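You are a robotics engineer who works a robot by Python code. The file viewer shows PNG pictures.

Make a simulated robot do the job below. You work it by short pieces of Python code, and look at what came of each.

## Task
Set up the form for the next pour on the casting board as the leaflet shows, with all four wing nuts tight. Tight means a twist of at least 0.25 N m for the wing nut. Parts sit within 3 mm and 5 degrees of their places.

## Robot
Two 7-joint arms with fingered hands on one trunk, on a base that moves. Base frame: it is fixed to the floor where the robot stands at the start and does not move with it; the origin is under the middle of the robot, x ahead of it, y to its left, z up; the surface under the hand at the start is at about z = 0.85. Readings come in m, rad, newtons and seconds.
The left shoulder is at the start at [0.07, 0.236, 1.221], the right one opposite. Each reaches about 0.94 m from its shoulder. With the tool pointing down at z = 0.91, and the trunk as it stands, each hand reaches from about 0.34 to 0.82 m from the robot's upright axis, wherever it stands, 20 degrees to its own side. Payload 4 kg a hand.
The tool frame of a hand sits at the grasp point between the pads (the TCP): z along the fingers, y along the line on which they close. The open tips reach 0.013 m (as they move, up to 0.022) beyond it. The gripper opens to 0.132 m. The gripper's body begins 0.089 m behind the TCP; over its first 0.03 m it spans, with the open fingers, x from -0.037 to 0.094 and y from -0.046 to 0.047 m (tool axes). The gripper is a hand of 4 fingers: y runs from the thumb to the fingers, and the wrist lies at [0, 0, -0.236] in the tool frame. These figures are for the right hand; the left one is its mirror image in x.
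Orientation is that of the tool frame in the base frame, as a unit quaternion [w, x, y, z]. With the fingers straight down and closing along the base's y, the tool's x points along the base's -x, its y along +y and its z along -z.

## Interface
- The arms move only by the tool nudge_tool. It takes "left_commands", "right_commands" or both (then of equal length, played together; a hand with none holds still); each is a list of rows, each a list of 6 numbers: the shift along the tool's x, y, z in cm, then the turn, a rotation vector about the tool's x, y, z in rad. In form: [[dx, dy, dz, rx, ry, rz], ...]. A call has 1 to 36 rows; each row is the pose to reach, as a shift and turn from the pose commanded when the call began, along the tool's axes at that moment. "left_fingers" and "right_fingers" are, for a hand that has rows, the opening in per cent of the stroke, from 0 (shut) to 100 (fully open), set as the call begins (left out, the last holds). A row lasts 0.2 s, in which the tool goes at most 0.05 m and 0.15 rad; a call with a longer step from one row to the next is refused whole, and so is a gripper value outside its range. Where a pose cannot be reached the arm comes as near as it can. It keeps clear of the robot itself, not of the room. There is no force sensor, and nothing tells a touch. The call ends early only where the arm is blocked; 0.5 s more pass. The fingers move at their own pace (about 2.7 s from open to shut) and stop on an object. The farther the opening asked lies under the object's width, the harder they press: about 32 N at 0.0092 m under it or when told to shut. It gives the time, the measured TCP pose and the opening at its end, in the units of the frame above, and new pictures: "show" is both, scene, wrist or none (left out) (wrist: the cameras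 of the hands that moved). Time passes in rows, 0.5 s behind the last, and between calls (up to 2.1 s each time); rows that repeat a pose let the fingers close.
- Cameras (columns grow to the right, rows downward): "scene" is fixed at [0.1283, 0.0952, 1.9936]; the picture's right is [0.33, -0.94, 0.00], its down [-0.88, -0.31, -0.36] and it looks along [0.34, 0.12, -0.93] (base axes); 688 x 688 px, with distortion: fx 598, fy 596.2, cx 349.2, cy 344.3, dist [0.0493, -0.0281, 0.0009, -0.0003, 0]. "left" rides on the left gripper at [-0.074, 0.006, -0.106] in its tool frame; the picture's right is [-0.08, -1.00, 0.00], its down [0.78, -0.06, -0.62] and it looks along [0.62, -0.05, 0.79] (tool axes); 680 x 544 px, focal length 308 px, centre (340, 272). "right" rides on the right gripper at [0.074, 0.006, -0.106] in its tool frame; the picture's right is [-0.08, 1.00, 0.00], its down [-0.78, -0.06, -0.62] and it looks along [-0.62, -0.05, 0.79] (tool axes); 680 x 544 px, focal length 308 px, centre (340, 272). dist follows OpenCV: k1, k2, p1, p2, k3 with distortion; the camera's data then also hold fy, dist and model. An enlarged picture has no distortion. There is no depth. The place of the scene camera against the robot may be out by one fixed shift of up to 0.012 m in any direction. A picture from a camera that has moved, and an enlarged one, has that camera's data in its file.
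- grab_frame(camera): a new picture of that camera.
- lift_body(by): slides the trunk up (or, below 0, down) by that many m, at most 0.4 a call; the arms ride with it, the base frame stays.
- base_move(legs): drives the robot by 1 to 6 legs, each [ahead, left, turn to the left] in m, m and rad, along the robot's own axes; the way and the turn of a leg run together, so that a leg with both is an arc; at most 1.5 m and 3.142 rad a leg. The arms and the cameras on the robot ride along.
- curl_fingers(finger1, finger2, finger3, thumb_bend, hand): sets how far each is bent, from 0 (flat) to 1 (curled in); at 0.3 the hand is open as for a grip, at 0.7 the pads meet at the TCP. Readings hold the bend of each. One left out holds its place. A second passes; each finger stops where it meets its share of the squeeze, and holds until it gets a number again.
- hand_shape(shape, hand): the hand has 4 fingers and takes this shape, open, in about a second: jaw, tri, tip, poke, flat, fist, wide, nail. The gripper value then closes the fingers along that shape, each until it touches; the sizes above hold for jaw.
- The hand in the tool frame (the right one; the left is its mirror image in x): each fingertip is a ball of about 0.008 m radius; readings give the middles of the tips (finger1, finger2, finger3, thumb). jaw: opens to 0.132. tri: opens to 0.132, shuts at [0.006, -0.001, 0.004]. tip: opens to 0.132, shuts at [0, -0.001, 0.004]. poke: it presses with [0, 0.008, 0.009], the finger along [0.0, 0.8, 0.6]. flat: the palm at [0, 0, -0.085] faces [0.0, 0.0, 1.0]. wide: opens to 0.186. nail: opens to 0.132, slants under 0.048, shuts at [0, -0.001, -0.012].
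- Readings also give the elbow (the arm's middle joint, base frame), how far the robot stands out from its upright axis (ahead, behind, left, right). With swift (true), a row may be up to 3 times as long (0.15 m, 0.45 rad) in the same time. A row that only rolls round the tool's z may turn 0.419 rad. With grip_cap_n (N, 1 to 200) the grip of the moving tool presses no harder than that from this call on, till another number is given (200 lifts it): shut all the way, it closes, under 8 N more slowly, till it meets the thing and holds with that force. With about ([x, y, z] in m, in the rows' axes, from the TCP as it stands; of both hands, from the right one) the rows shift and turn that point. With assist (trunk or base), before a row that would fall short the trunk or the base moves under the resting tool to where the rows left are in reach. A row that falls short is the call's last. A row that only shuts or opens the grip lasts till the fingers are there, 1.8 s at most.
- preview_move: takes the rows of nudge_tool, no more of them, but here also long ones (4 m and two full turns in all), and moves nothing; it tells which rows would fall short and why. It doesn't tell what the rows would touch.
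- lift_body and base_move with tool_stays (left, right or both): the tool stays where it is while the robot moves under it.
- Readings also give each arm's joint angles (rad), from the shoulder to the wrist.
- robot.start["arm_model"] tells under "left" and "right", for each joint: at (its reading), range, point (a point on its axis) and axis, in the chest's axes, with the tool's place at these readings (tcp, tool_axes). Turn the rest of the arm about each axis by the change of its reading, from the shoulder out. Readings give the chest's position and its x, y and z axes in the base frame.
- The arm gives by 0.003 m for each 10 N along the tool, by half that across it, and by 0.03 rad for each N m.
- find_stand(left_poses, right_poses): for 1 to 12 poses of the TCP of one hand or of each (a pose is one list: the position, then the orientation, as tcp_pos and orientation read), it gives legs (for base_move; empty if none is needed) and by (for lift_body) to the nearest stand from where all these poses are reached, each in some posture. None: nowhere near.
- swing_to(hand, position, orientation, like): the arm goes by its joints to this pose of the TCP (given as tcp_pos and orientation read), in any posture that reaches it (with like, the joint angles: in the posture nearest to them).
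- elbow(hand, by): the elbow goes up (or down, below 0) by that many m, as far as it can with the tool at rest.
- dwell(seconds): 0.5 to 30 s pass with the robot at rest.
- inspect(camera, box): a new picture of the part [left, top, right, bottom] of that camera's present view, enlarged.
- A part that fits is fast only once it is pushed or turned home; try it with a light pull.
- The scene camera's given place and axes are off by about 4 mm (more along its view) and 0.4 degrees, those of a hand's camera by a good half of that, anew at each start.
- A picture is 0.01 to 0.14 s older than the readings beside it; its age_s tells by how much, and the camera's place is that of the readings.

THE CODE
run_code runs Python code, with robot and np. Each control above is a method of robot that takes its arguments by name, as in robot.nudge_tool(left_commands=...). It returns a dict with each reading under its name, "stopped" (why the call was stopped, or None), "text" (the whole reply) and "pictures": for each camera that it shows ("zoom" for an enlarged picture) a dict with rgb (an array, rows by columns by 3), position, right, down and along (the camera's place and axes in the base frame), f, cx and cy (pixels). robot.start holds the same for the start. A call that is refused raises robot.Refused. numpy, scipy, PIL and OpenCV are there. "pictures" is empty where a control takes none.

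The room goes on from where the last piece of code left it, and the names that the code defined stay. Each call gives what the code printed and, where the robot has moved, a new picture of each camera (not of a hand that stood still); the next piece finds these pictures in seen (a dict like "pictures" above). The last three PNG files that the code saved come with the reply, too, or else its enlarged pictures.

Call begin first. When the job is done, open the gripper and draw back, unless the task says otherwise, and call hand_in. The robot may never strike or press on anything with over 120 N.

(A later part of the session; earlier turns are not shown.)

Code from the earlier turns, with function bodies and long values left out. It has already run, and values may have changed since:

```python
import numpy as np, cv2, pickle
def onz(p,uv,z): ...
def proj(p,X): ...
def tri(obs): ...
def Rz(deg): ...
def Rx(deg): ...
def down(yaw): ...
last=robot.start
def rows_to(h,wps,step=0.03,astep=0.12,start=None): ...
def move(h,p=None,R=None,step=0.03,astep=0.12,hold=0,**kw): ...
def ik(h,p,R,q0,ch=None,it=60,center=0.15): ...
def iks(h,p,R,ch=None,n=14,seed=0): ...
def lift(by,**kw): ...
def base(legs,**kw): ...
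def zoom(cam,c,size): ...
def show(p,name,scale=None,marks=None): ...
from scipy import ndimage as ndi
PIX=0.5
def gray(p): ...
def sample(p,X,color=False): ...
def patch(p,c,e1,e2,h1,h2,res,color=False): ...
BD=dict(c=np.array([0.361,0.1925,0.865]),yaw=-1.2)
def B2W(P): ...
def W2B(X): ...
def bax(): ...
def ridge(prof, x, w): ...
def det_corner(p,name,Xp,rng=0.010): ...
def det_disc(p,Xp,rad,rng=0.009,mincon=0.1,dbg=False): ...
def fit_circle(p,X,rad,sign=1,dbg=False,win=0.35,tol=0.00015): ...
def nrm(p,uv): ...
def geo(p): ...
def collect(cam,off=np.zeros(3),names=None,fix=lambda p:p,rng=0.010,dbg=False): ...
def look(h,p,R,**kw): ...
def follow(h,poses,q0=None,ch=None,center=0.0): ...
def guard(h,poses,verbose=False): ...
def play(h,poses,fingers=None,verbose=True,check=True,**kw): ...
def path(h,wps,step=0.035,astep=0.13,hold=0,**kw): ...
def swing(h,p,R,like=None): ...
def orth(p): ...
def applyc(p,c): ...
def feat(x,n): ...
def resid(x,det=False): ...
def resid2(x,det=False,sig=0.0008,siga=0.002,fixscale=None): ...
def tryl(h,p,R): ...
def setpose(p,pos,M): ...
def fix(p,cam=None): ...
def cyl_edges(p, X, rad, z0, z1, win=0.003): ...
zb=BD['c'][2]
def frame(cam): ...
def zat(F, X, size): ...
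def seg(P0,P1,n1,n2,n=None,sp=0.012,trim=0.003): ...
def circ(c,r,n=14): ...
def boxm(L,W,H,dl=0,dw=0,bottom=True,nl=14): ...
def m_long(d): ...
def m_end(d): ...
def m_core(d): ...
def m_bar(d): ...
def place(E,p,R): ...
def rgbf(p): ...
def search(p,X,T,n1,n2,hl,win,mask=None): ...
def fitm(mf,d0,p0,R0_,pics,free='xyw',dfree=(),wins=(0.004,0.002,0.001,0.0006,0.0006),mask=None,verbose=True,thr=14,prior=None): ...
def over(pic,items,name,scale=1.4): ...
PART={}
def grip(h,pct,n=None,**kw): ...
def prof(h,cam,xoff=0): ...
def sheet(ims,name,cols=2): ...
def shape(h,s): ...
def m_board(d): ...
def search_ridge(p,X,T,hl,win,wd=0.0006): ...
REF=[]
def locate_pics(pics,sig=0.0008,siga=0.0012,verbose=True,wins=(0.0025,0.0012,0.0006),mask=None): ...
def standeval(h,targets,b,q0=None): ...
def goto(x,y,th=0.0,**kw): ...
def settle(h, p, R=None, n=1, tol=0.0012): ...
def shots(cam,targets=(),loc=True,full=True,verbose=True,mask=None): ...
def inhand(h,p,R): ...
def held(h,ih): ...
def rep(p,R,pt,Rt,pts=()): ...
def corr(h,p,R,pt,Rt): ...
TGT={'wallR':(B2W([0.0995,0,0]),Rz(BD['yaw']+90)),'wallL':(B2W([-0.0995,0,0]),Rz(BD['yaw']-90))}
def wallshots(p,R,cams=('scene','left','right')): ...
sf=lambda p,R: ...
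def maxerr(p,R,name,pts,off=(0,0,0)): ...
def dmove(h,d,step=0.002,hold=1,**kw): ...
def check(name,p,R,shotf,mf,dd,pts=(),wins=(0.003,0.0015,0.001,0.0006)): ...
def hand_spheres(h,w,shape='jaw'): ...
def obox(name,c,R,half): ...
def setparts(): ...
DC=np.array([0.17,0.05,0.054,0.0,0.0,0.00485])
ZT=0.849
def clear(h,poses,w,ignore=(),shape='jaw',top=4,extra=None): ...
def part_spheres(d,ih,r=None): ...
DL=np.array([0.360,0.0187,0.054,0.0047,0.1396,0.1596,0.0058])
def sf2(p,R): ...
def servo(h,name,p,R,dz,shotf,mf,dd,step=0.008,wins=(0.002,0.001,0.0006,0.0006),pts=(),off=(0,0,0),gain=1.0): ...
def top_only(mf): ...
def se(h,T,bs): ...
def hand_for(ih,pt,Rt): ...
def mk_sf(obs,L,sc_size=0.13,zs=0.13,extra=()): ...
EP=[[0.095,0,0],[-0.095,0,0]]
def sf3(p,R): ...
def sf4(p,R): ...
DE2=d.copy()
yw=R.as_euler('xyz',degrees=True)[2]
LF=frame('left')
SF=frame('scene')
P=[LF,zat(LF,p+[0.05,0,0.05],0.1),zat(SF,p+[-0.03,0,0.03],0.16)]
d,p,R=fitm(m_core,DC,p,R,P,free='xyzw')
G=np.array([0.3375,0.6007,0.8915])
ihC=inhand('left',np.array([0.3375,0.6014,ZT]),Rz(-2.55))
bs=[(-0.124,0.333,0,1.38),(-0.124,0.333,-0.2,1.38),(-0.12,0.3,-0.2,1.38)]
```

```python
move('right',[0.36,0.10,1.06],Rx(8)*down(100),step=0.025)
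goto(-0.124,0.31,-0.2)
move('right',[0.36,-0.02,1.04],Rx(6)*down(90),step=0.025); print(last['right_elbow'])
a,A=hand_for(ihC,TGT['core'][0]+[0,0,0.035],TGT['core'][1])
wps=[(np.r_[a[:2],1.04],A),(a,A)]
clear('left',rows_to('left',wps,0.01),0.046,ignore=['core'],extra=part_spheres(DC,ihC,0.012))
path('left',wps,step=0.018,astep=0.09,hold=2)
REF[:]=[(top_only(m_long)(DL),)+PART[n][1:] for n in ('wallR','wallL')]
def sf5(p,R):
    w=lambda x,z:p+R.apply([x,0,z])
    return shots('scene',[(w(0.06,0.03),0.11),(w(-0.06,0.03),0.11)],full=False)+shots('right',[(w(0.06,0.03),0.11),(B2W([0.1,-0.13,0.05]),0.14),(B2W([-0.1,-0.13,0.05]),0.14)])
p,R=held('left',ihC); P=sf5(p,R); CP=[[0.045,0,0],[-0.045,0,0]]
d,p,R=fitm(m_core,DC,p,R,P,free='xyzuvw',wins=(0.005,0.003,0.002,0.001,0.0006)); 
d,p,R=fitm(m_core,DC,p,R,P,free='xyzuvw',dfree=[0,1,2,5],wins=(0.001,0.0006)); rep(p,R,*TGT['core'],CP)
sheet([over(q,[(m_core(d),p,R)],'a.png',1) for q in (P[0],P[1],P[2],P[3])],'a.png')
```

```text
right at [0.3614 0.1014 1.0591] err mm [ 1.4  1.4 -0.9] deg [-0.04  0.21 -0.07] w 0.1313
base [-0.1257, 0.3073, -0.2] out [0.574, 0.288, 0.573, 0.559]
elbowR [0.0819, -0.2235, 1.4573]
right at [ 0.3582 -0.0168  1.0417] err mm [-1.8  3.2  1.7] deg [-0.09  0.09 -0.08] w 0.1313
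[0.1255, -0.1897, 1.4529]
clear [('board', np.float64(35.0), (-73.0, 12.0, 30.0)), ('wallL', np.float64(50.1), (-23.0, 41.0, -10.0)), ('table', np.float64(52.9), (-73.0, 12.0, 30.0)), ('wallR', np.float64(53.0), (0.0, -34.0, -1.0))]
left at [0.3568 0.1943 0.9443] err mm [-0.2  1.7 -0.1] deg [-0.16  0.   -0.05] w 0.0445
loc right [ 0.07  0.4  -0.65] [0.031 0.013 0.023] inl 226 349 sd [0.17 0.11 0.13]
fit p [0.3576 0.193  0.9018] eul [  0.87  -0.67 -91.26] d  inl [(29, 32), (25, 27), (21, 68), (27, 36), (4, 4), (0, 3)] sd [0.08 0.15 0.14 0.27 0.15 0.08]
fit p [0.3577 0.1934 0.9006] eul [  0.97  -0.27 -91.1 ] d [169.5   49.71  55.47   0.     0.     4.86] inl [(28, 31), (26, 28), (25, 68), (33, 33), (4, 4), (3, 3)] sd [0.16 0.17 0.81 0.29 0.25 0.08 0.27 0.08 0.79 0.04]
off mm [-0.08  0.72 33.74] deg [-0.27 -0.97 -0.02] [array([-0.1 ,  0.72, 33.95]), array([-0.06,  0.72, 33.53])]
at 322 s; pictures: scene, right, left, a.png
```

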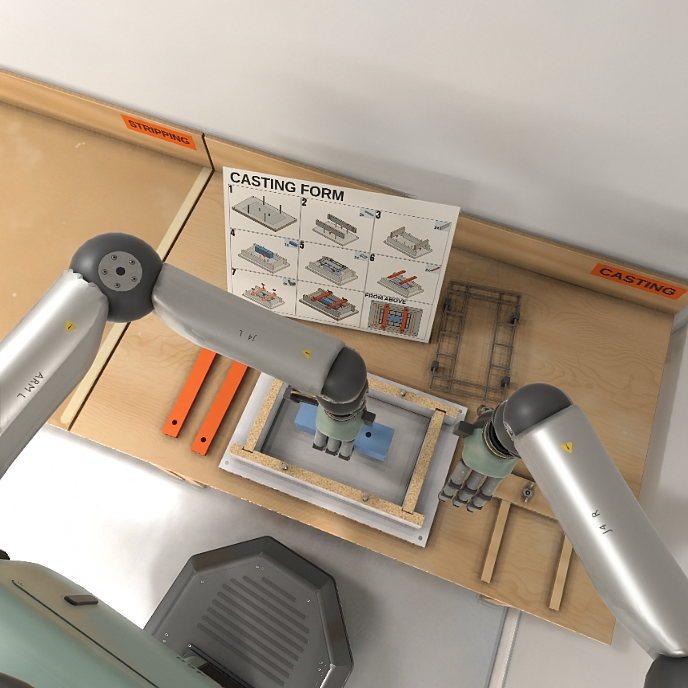

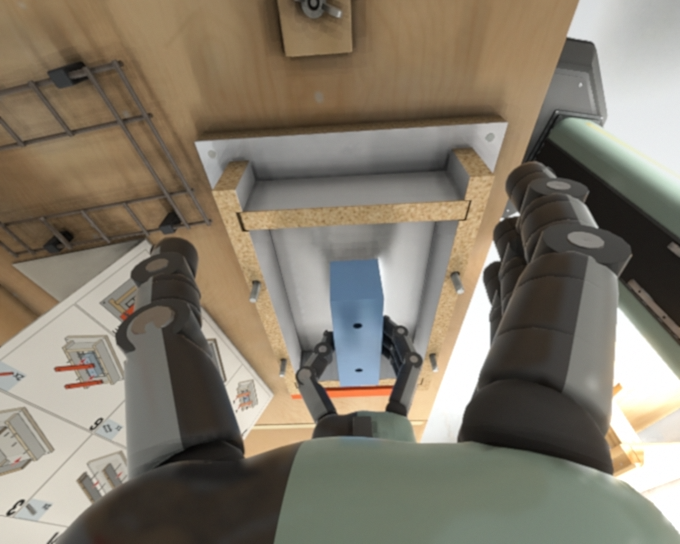

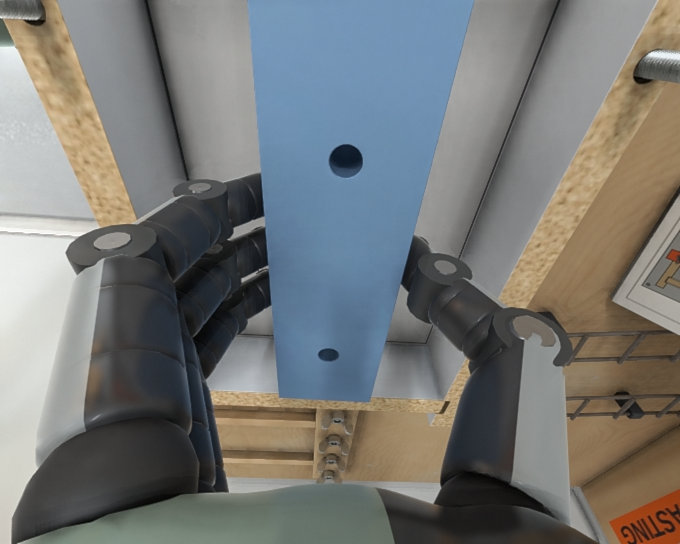

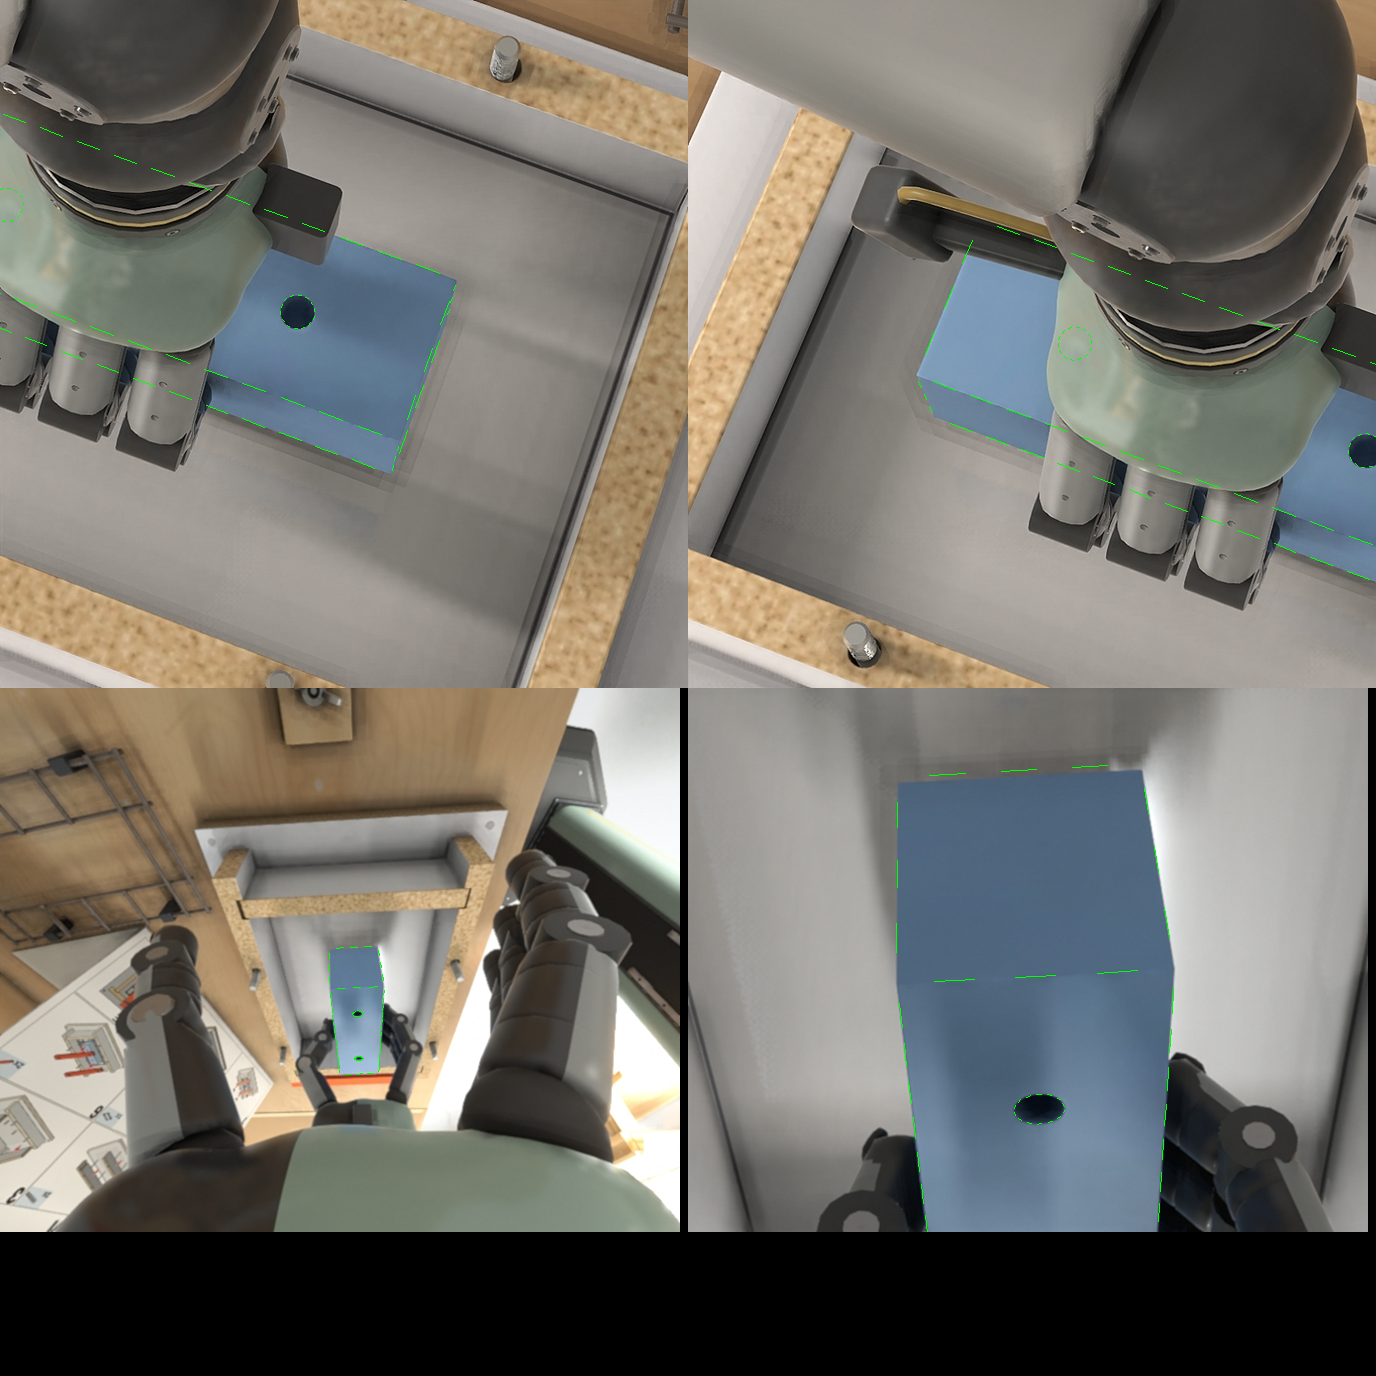

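```python
DC=np.array([0.1697,0.0498,0.0535,0,0,0.00485])
d,p,R=fitm(m_core,DC,p+[0,0,0.002],R,P,free='xyzuvw',dfree=[0,1,2],wins=(0.001,0.0006,0.0006)); rep(p,R,*TGT['core'],CP); DC=d
for i in range(4):
    p,R,P=servo('left','core',p,R,0.0235,sf5,m_core,DC,pts=CP,gain=0.8 if i==0 else 0.6)
    if maxerr(p,R,'core',CP)<0.0006: break
sheet([over(q,[(m_core(d),p,R)],'a.png',1) for q in (P[0],P[3])],'a.png')
```

```text
fit p [0.3577 0.1934 0.9007] eul [  0.97  -0.25 -91.1 ] d [169.48  49.71  55.44   0.     0.     4.85] inl [(28, 31), (26, 27), (25, 68), (33, 33), (4, 4), (3, 3)] sd [0.16 0.17 0.81 0.28 0.25 0.08 0.27 0.08 0.79]
off mm [-0.08  0.74 33.78] deg [-0.25 -0.97 -0.02] [array([-0.1 ,  0.74, 33.97]), array([-0.07,  0.74, 33.58])]
left at [0.3574 0.1946 0.9338] err mm [-0.3  2.7 -0.3] deg [-0.05 -0.12 -0.07] w 0.0445
loc right [ 0.17  0.39 -0.73] [0.025 0.015 0.022] inl 214 348 sd [0.19 0.12 0.13]
fit p [0.3587 0.1924 0.8912] eul [  0.47   0.22 -91.17] d  inl [(29, 38), (29, 34), (24, 68), (31, 32), (5, 5), (3, 4)] sd [0.08 0.15 0.15 0.28 0.15 0.08]
off mm [ 0.96 -0.19 24.27] deg [ 0.22 -0.47 -0.08] [array([ 0.9 , -0.19, 24.1 ]), array([ 1.03, -0.19, 24.45])]
left at [0.3574 0.1929 0.9326] err mm [ 0.1  0.8 -0.8] deg [ 0.09  0.24 -0.11] w 0.0445
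loc right [ 0.08  0.41 -0.69] [0.014 0.011 0.026] inl 213 348 sd [0.19 0.13 0.13]
fit p [0.3572 0.1927 0.8901] eul [ -0.18   0.01 -91.13] d  inl [(28, 36), (30, 33), (25, 68), (32, 32), (5, 5), (4, 4)] sd [0.08 0.13 0.14 0.25 0.14 0.07]
off mm [-0.5   0.05 23.24] deg [ 0.01  0.18 -0.05] [array([-0.54,  0.05, 23.23]), array([-0.46,  0.05, 23.24])]
at 324 s; pictures: scene, left, a.png
```

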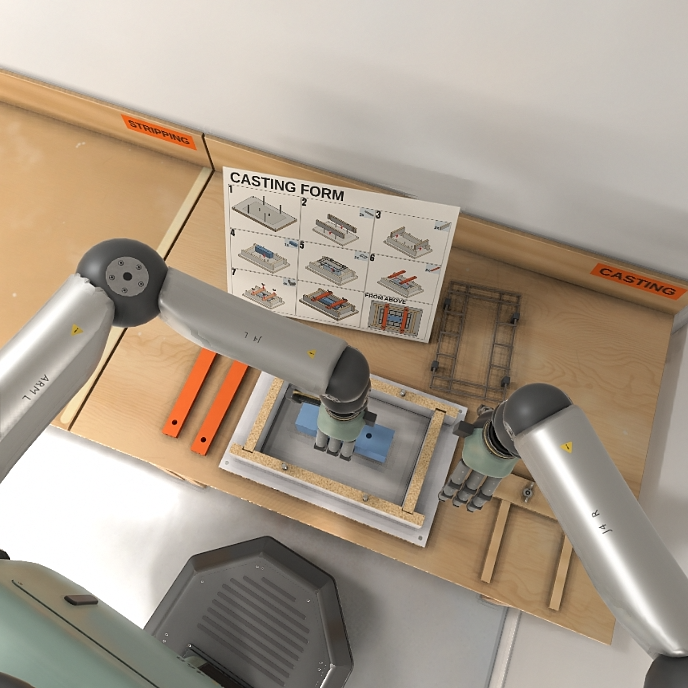

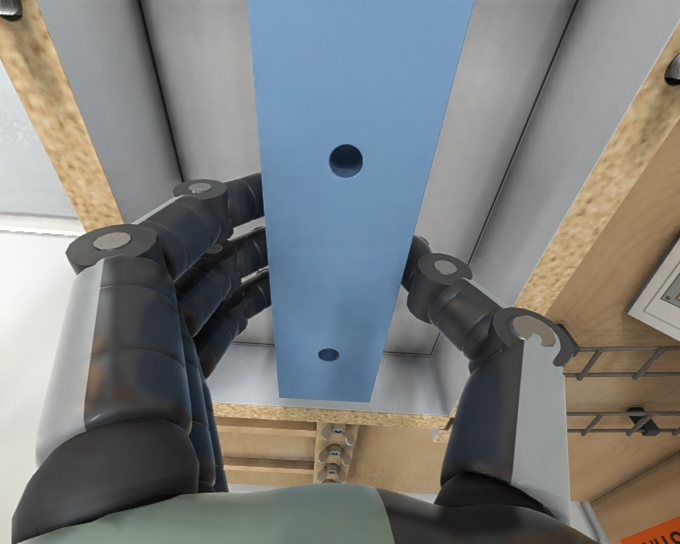

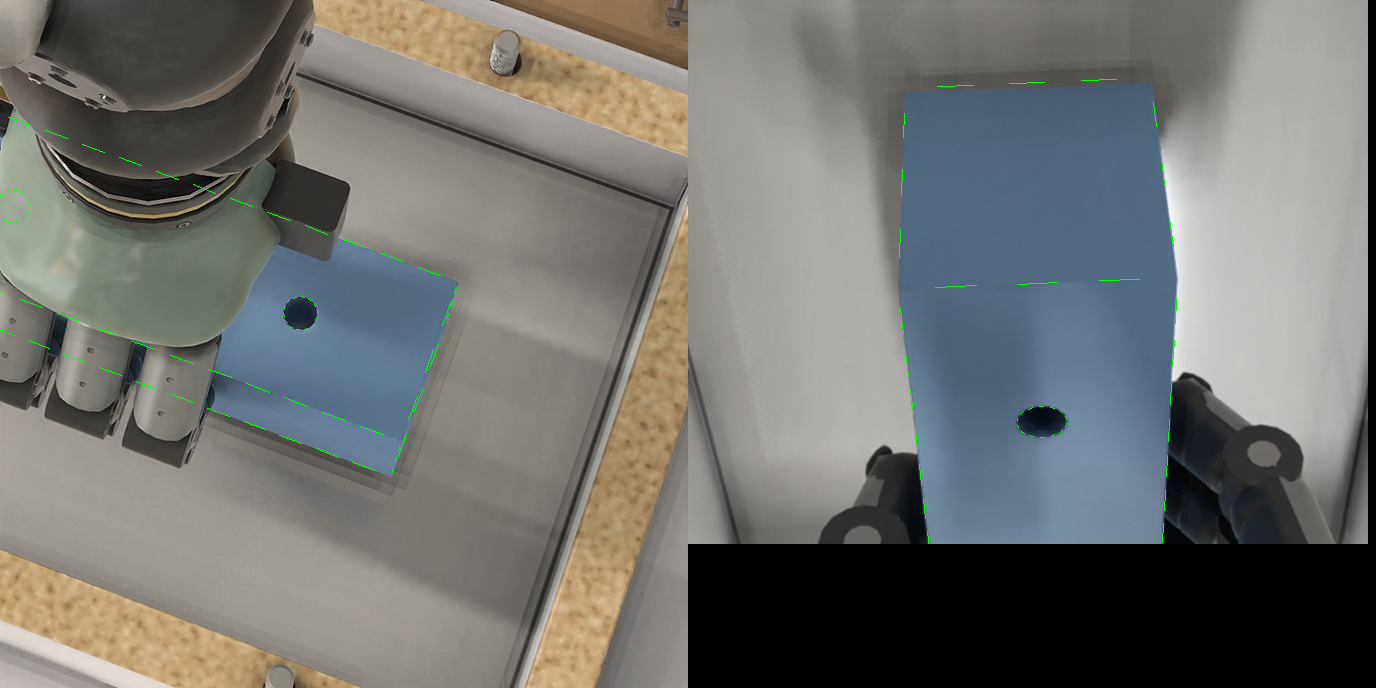

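```python
for dz in (0.011,0.011):
    dmove('left',[0,0,-dz],step=0.0015)
    z0=p[2]-dz
    p,R,P=check('core',p+[0,0,-dz],R,sf5,m_core,DC,CP)
    print('top',(p[2]+DC[2]-zb)*1000)
    if p[2]-z0>0.0025 or abs(R.as_euler('xyz',degrees=True)[1])>1.2: print('lag'); break
sheet([over(q,[(m_core(d),p,R)],'a.png',1) for q in (P[0],P[3])],'a.png')
```

```text
left at [0.3569 0.1938 0.9237] err mm [-0.4  1.7  1.3] deg [ 0.09  0.08 -0.12] w 0.0445
loc right [ 0.11  0.53 -0.62] [0.009 0.016 0.025] inl 211 335 sd [0.2  0.14 0.14]
fit p [0.3571 0.1934 0.8799] eul [ -0.77   0.03 -91.03] d  inl [(28, 34), (30, 33), (28, 68), (32, 32), (6, 6), (4, 5)] sd [0.07 0.13 0.14 0.25 0.14 0.07]
off mm [-0.66  0.71 13.04] deg [0.03 0.77 0.06] [array([-0.61,  0.71, 13.01]), array([-0.7 ,  0.71, 13.07])]
top 68.48031144436395
left at [0.3577 0.1942 0.913 ] err mm [0.4 2.1 1.6] deg [ 0.09  0.24 -0.11] w 0.0445
loc right [ 0.22  0.66 -0.65] [-0.025  0.027  0.048] inl 215 350 sd [0.21 0.13 0.13]
fit p [0.3575 0.1935 0.8686] eul [ -1.06  -0.09 -91.02] d  inl [(28, 31), (29, 33), (21, 67), (32, 32), (7, 7), (5, 6)] sd [0.09 0.13 0.15 0.25 0.17 0.09]
off mm [-0.25  0.85  1.74] deg [-0.09  1.06  0.07] [array([-0.2 ,  0.85,  1.81]), array([-0.31,  0.85,  1.67])]
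top 57.17975153684618
at 328 s; pictures: scene, left, a.png
```

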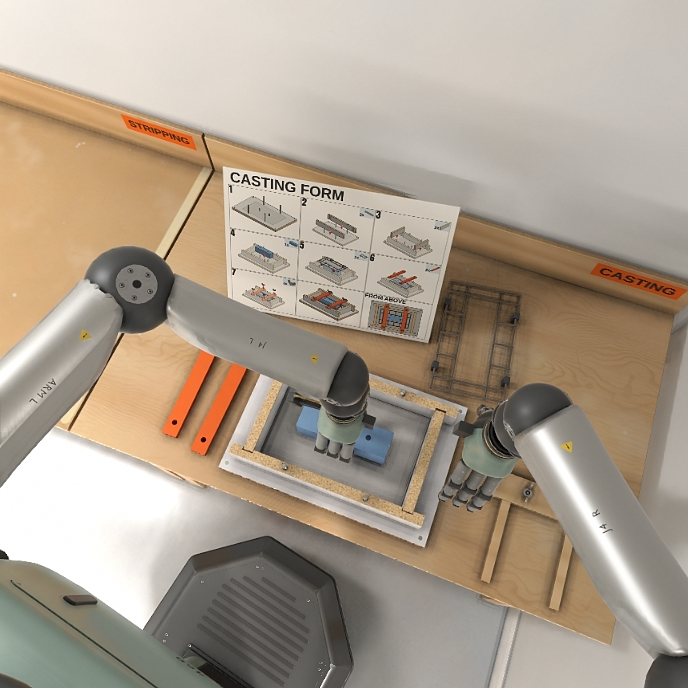

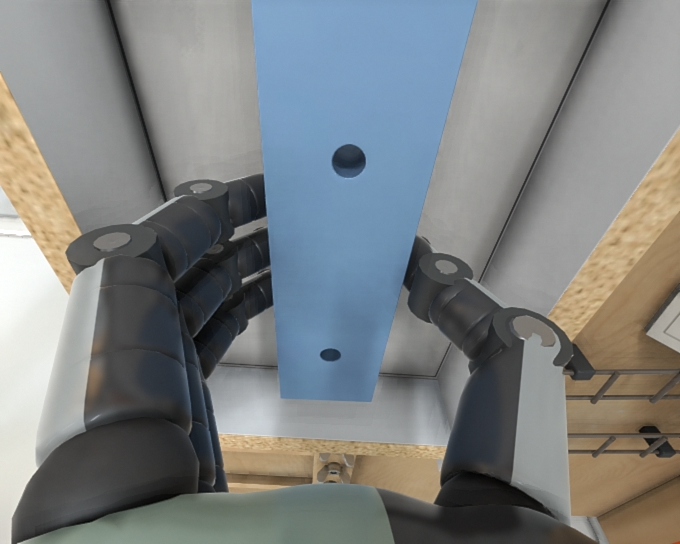

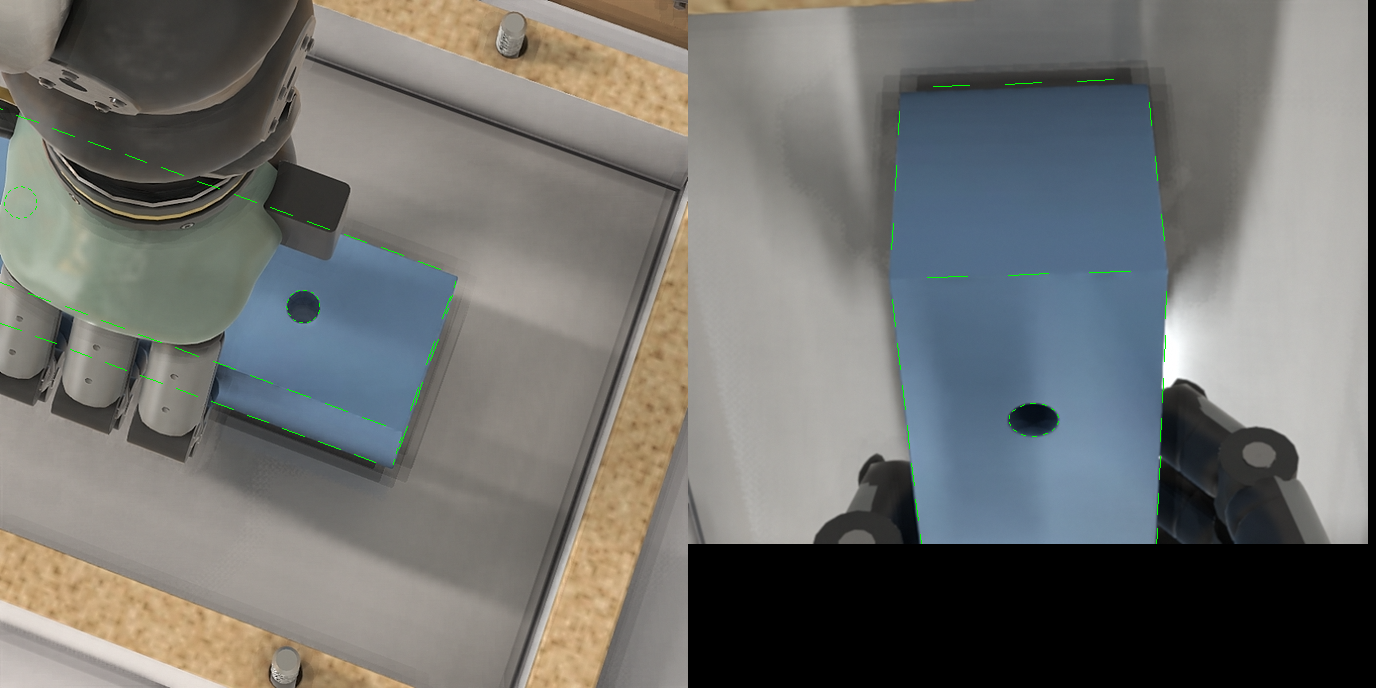

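```python
dmove('left',[0,-0.0004,-0.0045],step=0.001,hold=2)
grip('left',42,n=4); grip('left',56,n=4)
dmove('left',[0,0,0.12],step=0.015)
move('left',[0.38,0.46,1.06],down(90),fingers=100,hold=1)
P=sf5(*TGT['core'])+shots('left',[(B2W([0,0.05,0.04]),0.13)])
d,p,R=fitm(m_core,[0.1697,0.0498,0.054,0,0,0.00485],*TGT['core'],P,free='xyw',dfree=[0,1,2],wins=(0.002,0.001,0.0006,0.0006)); rep(p,R,*TGT['core'],CP)
PART['core']=(d,p,R); DC=d; setparts()
move('right',[0.47,0.0,1.06],down(8),step=0.025,hold=2); print(last['right_elbow'])
PM=shots('right',[([0.55,0.0,0.87],0.16),([0.70,0.02,0.87],0.16)])
show(PM[0],'a.png',1.5)
```

```text
left at [0.3556 0.1932 0.9093] err mm [-1.7  1.5  2.4] deg [-0.08 -0.25 -0.28] w 0.0445
left at [0.3575 0.1934 0.9075] err mm [0.2 1.7 0.6] deg [ 0.    0.16 -0.28] w 0.0551
left at [0.3575 0.1934 0.9076] err mm [0.2 1.7 0.7] deg [ 0.    0.16 -0.28] w 0.0721
left at [0.3574 0.1937 1.0277] err mm [0.1 2.  0.8] deg [ 0.    0.16 -0.28] w 0.0721
left at [0.3813 0.4597 1.061 ] err mm [ 1.3 -0.3  1. ] deg [-0.16  0.16 -0.32] w 0.1311
loc right [ 0.35 -0.26  0.14] [-0.049 -0.009 -0.041] inl 211 335 sd [0.19 0.13 0.14]
loc left [-0.53 -0.74 -0.79] [0.047 0.032 0.024] inl 145 271 sd [0.3  0.22 0.25]
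fit p [0.3575 0.1927 0.8669] eul [  0.     0.   -91.14] d [169.64  49.84  53.88   0.     0.     4.85] inl [(45, 54), (47, 53), (33, 70), (26, 35), (8, 8), (7, 7), (47, 69), (43, 43)] sd [0.02 0.04 0.04 0.2  0.06 0.07]
off mm [-0.25  0.06  0.  ] deg [ 0.    0.   -0.06] [array([-0.29,  0.06,  0.  ]), array([-0.2 ,  0.06,  0.  ])]
right at [0.4701 0.0011 1.0608] err mm [0.1 1.1 0.8] deg [0.1  0.24 0.26] w 0.1313
[0.1997, -0.093, 1.4402]
loc right [-0.12 -0.27  1.24] [ 0.019 -0.003 -0.029] inl 89 119 sd [0.29 0.31 0.31]
at 341 s; pictures: scene, right, left, a.png
```

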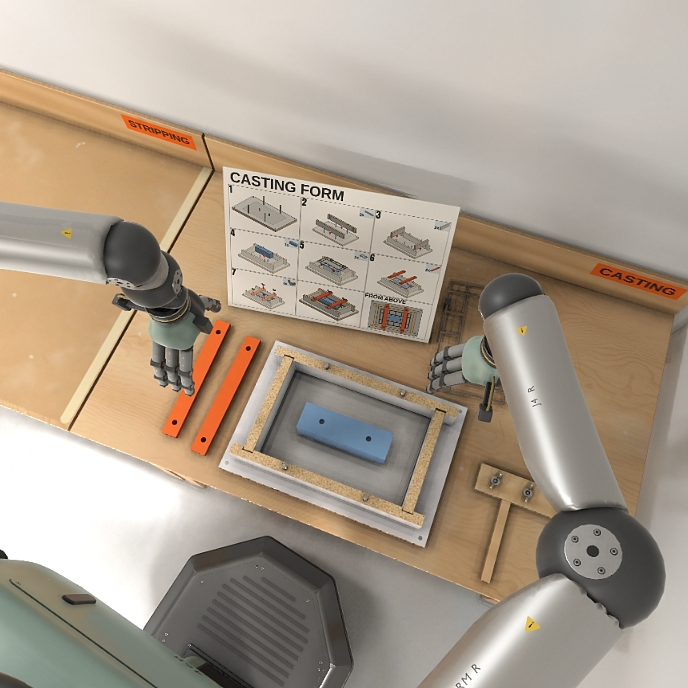

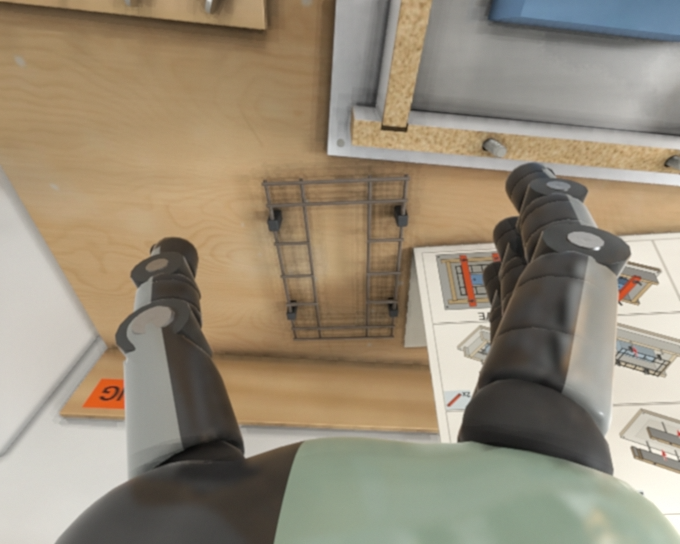

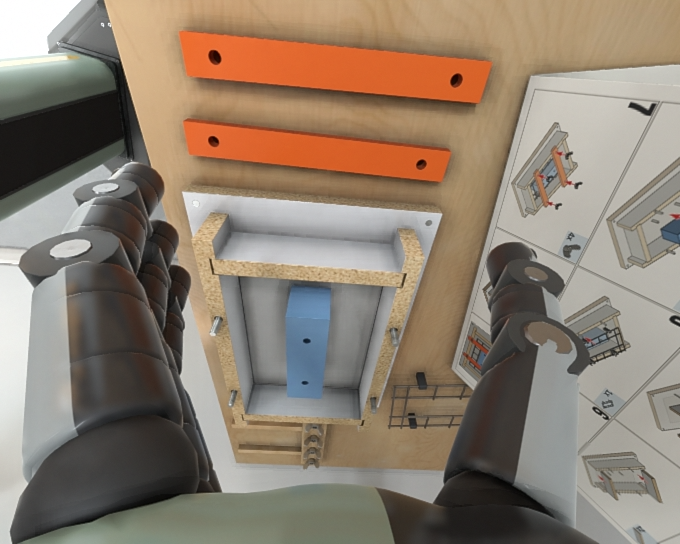

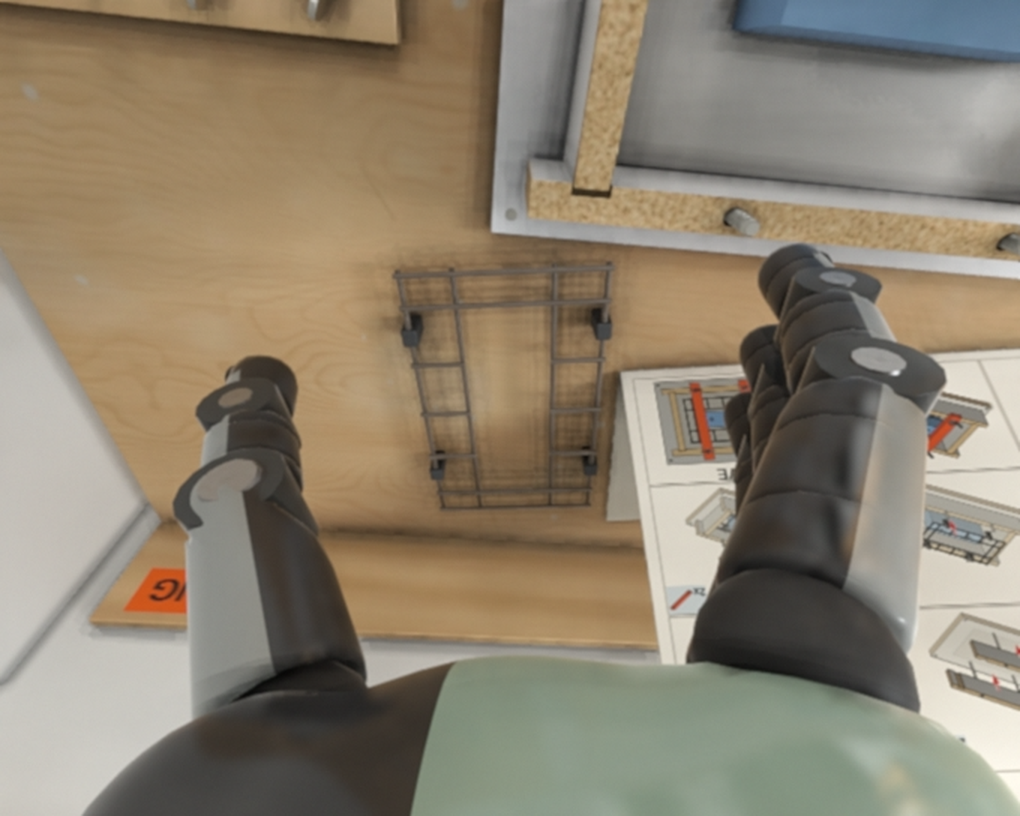

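```python
move('right',[0.50,-0.17,1.04],Rx(5)*down(55),step=0.025,hold=2); print(last['right_elbow'],last['right_joint angles'])
SF=frame('scene'); ZM=zat(SF,[0.63,0.01,0.87],0.30)
PM2=shots('right',[([0.55,0.0,0.87],0.18),([0.70,0.02,0.87],0.18)])
show(ZM,'a.png',1.5); show(PM[1],'b.png',1.5); show(PM2[1],'c.png',1.5)
```

```text
right at [ 0.5031 -0.1703  1.041 ] err mm [ 3.1 -0.3  1. ] deg [-0.34  0.24 -0.17] w 0.1313
[0.214, -0.0755, 1.397] [1.669, 0.262, -2.51, 0.517, -1.077, 0.901, -0.723]
loc right [0.   0.82 0.53] [ 0.035 -0.002 -0.03 ] inl 37 73 sd [0.38 0.43 0.62]
at 344 s; pictures: scene, right, a.png, b.png, c.png
```

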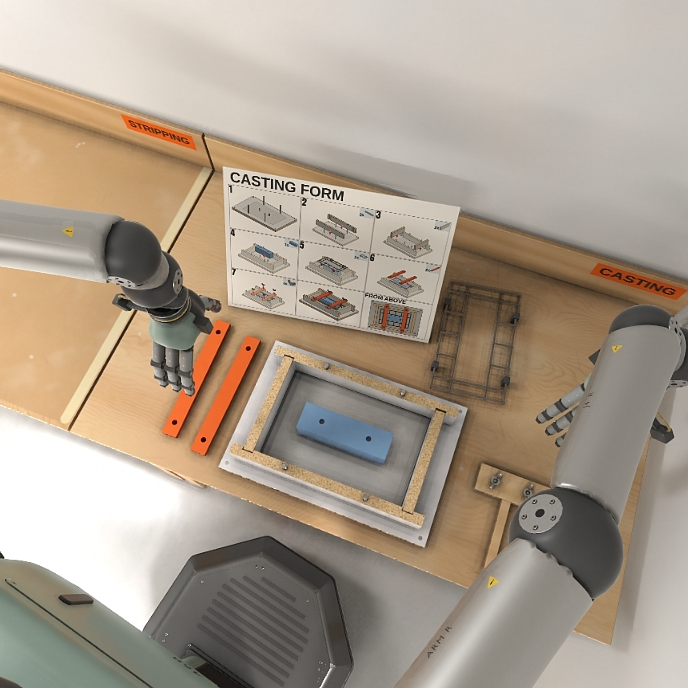

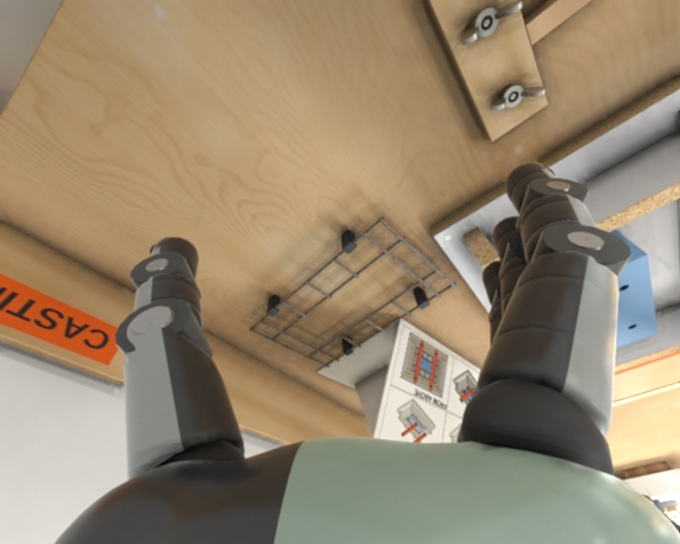

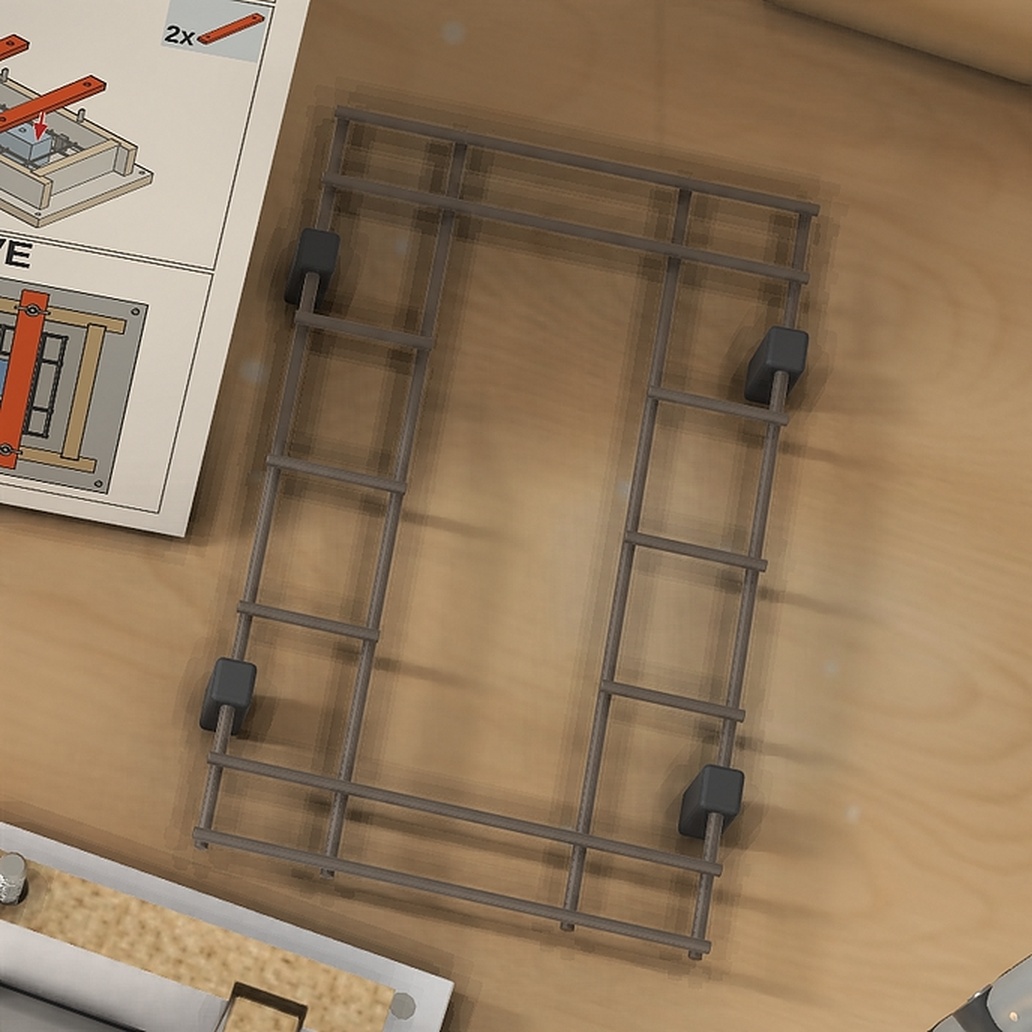

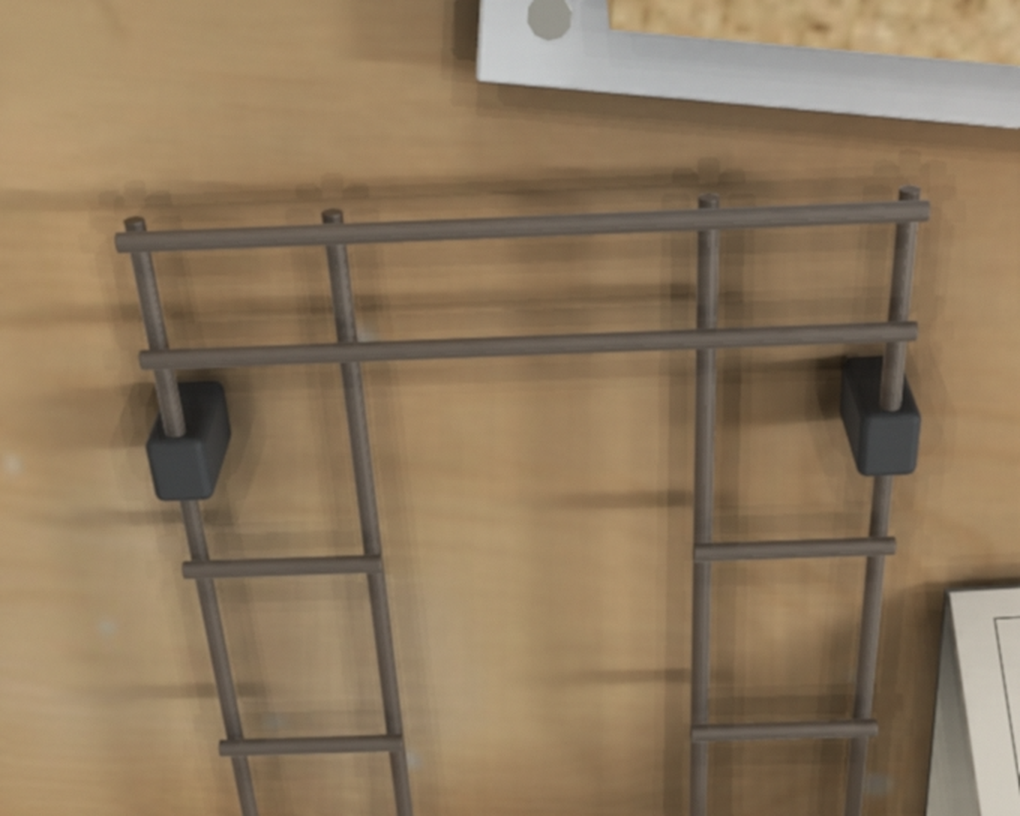

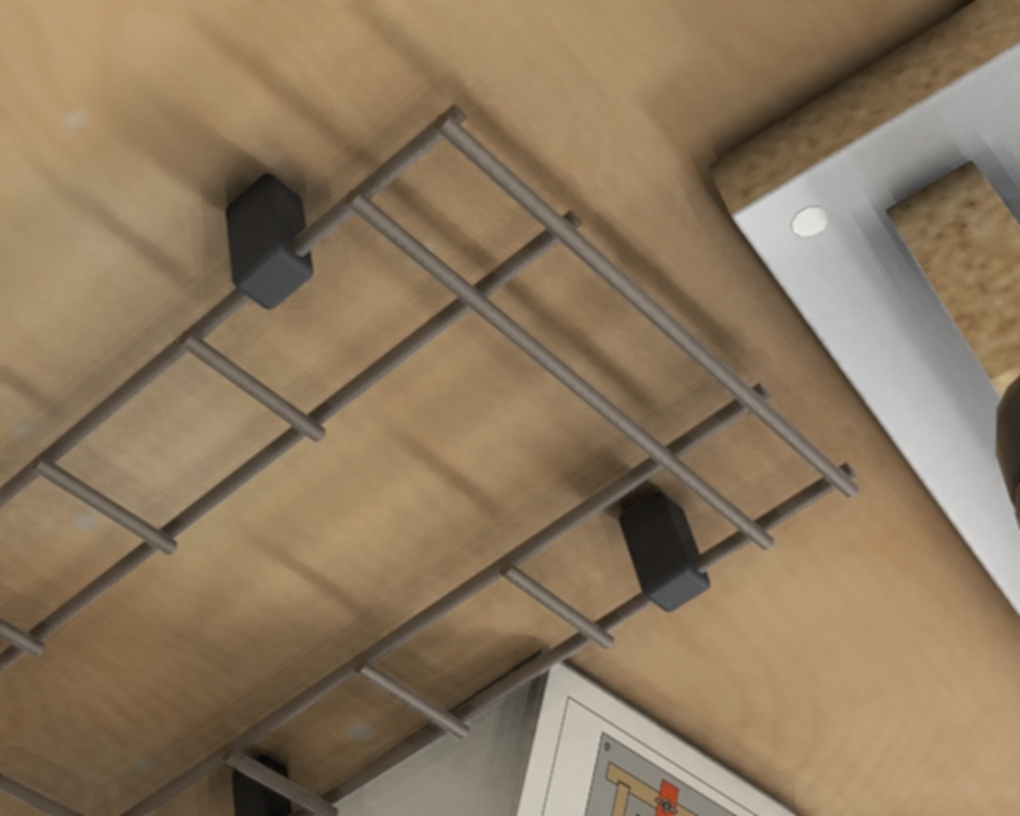

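```python
k=1/1.5; sc_=lambda u:(u[0]*k,u[1]*k)
for n,a,b,c in [('near outer, right end',(710,947),(117,243),(441,121)),('near outer, left end',(194,834),(928,211),(855,490)),('near inner right',(720,869),(141,360),(354,200)),('foot top NR',(719,789),(181,470),(277,281)),('foot top NL',(233,682),(887,445),(680,590)),('rung1 R',(744,716),(184,570),(188,342))]:
    print(n,tri([(ZM,sc_(a)),(PM[1],sc_(b)),(PM2[1],sc_(c))]))
for a in [(818,210),(336,112),(808,278),(324,178)]: print(onz(ZM,sc_(a),0.878))
```

```text
near outer, right end (array([ 0.5193, -0.073 ,  0.8756]), array([0.0001, 0.0001, 0.    ]))
near outer, left end (array([0.5032, 0.0719, 0.8755]), array([0.0001, 0.0005, 0.0004]))
near inner right (array([ 0.5418, -0.0701,  0.8765]), array([0.0003, 0.0002, 0.    ]))
foot top NR (array([ 0.5652, -0.0642,  0.8759]), array([0.0003, 0.0002, 0.0001]))
foot top NL (array([0.5502, 0.0741, 0.8755]), array([0.0003, 0.0004, 0.0003]))
rung1 R (array([ 0.5879, -0.0651,  0.8773]), array([0.0001, 0.0002, 0.0001]))
[ 0.7504 -0.0472  0.878 ]
[0.7342 0.0971 0.878 ]
[ 0.7276 -0.0497  0.878 ]
[0.7117 0.0944 0.878 ]
at 344 s; pictures: none, as the robot has not moved
```

```python
def wires(d):
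    a,b,c,e,f,z1,z2=d[:7]; W=[]
    for s in (1,-1):
        for y_ in (a,b): W.append(([-c,s*y_,z1],[c,s*y_,z1],20))
        for x in (c,e): W.append(([s*x,-a,z2],[s*x,a,z2],12))
        for x in (-f,0,f): W.append(([x,s*b,z2],[x,s*a,z2],2))
    return W
def m_mesh(d):
    E=[]
    for P0,P1,n in wires(d): E+=seg(P0,P1,[0,0,1],[0,0,-1],n,trim=0.005)
    E=np.array(E); E[:,12]=np.minimum(E[:,12],0.003); return E
_search=search
def search_wire(p,X,T,n1,n2,hl,win,mask=None,r=0.00185):
    V=X-p['position']; V/=np.linalg.norm(V,axis=1)[:,None]; N=np.cross(T,V); sn=np.linalg.norm(N,axis=1); N/=sn[:,None]
    pxm=(X-p['position'])@p['along']/p['f']; vis=(V@p['along']>0.2)&(sn>0.3)&(pxm<0.0011)
    if mask is not None: vis&=mask(p,X)
    res=0.0001; ss=np.arange(-(win+r+0.0015),win+r+0.00151,res); tt=np.linspace(-1,1,7)
    P=X[:,None,None,:]+ss[None,:,None,None]*N[:,None,None,:]+(hl[:,None]*tt)[:,None,:,None]*T[:,None,None,:]
    uv=(proj(p,P.reshape(-1,3))-PIX).astype(np.float32).reshape(len(X),-1,2)
    g=cv2.remap(rgbf(p),uv[...,0],uv[...,1],cv2.INTER_LINEAR,borderMode=cv2.BORDER_CONSTANT,borderValue=(np.nan,)*3).reshape(len(X),len(ss),7,3).mean(2).mean(2)
    off=np.zeros(len(X)); st=np.zeros(len(X)); k=int(round(r/res))
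    for i in np.where(vis&~np.isnan(g).any(1))[0]:
        sg=max(pxm[i],0.0003)/res; d=ndi.gaussian_filter1d(g[i],sg,order=1,mode='nearest')*sg*2.5
        l=np.clip(-d[:-2*k],0,None); rr=np.clip(d[2*k:],0,None); sc=np.sqrt(l*rr); s_=ss[k:-k]; sc=sc*(np.abs(s_)<=win); j=sc.argmax()
        off[i]=s_[j]; st[i]=sc[j]*1.6
    return off,N,st,pxm
def fitmesh(d,p,R,pics,**kw):
    global search
    search=search_wire
    try: return fitm(m_mesh,d,p,R,pics,**kw)
    finally: search=_search
DM=np.array([0.069,0.034,0.1165,0.0935,0.047,0.0235,0.027])
d,p,R=fitmesh(DM,[0.6268,0.0122,ZT],Rz(6.35),[ZM]+PM+PM2,free='xyw',dfree=range(7),wins=(0.003,0.002,0.001,0.0008))
DM=d; MESH=(d,p,R)
sheet([over(q,[(m_mesh(d),p,R)],'a.png',1) for q in (ZM,PM2[1])],'a.png')
yw=R.as_euler('xyz',degrees=True)[2]
for c in (0.0118,-0.0118):
    G=p+R.apply([c,0.0007,0.026]); clear('right',[(G+[0,0,k],down(yw)) for k in np.arange(0,0.12,0.005)],0.084,ignore=['mesh'])
bs=[(-0.05,0.2,0,1.38),(-0.06,0.22,0,1.38)]
se('right',[(G,down(yw)),(B2W([0,0,0.03]),down(89)),(B2W([0,0,0.15]),down(89))],bs)
se('left',[([0.40,0.43,1.05],down(90))],bs)
```

```text
fit p [0.6272 0.0122 0.849 ] eul [0.  0.  6.2] d [ 69.96  34.   116.73  93.79  46.92  23.23  27.16] inl [(86, 86), (7, 17), (57, 58), (62, 62), (0, 2), (51, 67), (37, 64)] sd [0.16 0.04 0.04 0.04 0.04 0.09 0.09 0.1  0.06 0.23]
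clear [('table', np.float64(10.5), (0.0, 53.0, 11.0)), ('leaf', np.float64(17.1), (-23.0, 62.0, -54.0)), ('wallR', np.float64(96.6), (78.0, 6.0, -112.0)), ('endF', np.float64(110.7), (78.0, 6.0, -112.0))]
clear [('table', np.float64(10.5), (0.0, 53.0, 11.0)), ('leaf', np.float64(18.7), (-23.0, 60.0, -27.0)), ('wallR', np.float64(78.2), (78.0, 6.0, -112.0)), ('board', np.float64(88.2), (23.0, 53.0, -1.0))]
right (-0.05, 0.2, 0, 1.38) [(0.0, 0.33, 3, [0.36, -0.06, 1.31]), (0.0, 0.37, 3, [0.37, -0.04, 1.37]), (0.0, 0.45, 5, [0.36, -0.05, 1.47])]
right (-0.06, 0.22, 0, 1.38) [(0.0, 0.32, 5, [0.35, -0.01, 1.28]), (0.0, 0.36, 3, [0.36, -0.04, 1.38]), (0.0, 0.45, 5, [0.34, -0.05, 1.47])]
left (-0.05, 0.2, 0, 1.38) [(0.0, 0.32, 3, [0.27, 0.65, 1.49])]
left (-0.06, 0.22, 0, 1.38) [(0.0, 0.33, 3, [0.28, 0.65, 1.49])]
at 344 s; pictures: a.png
```

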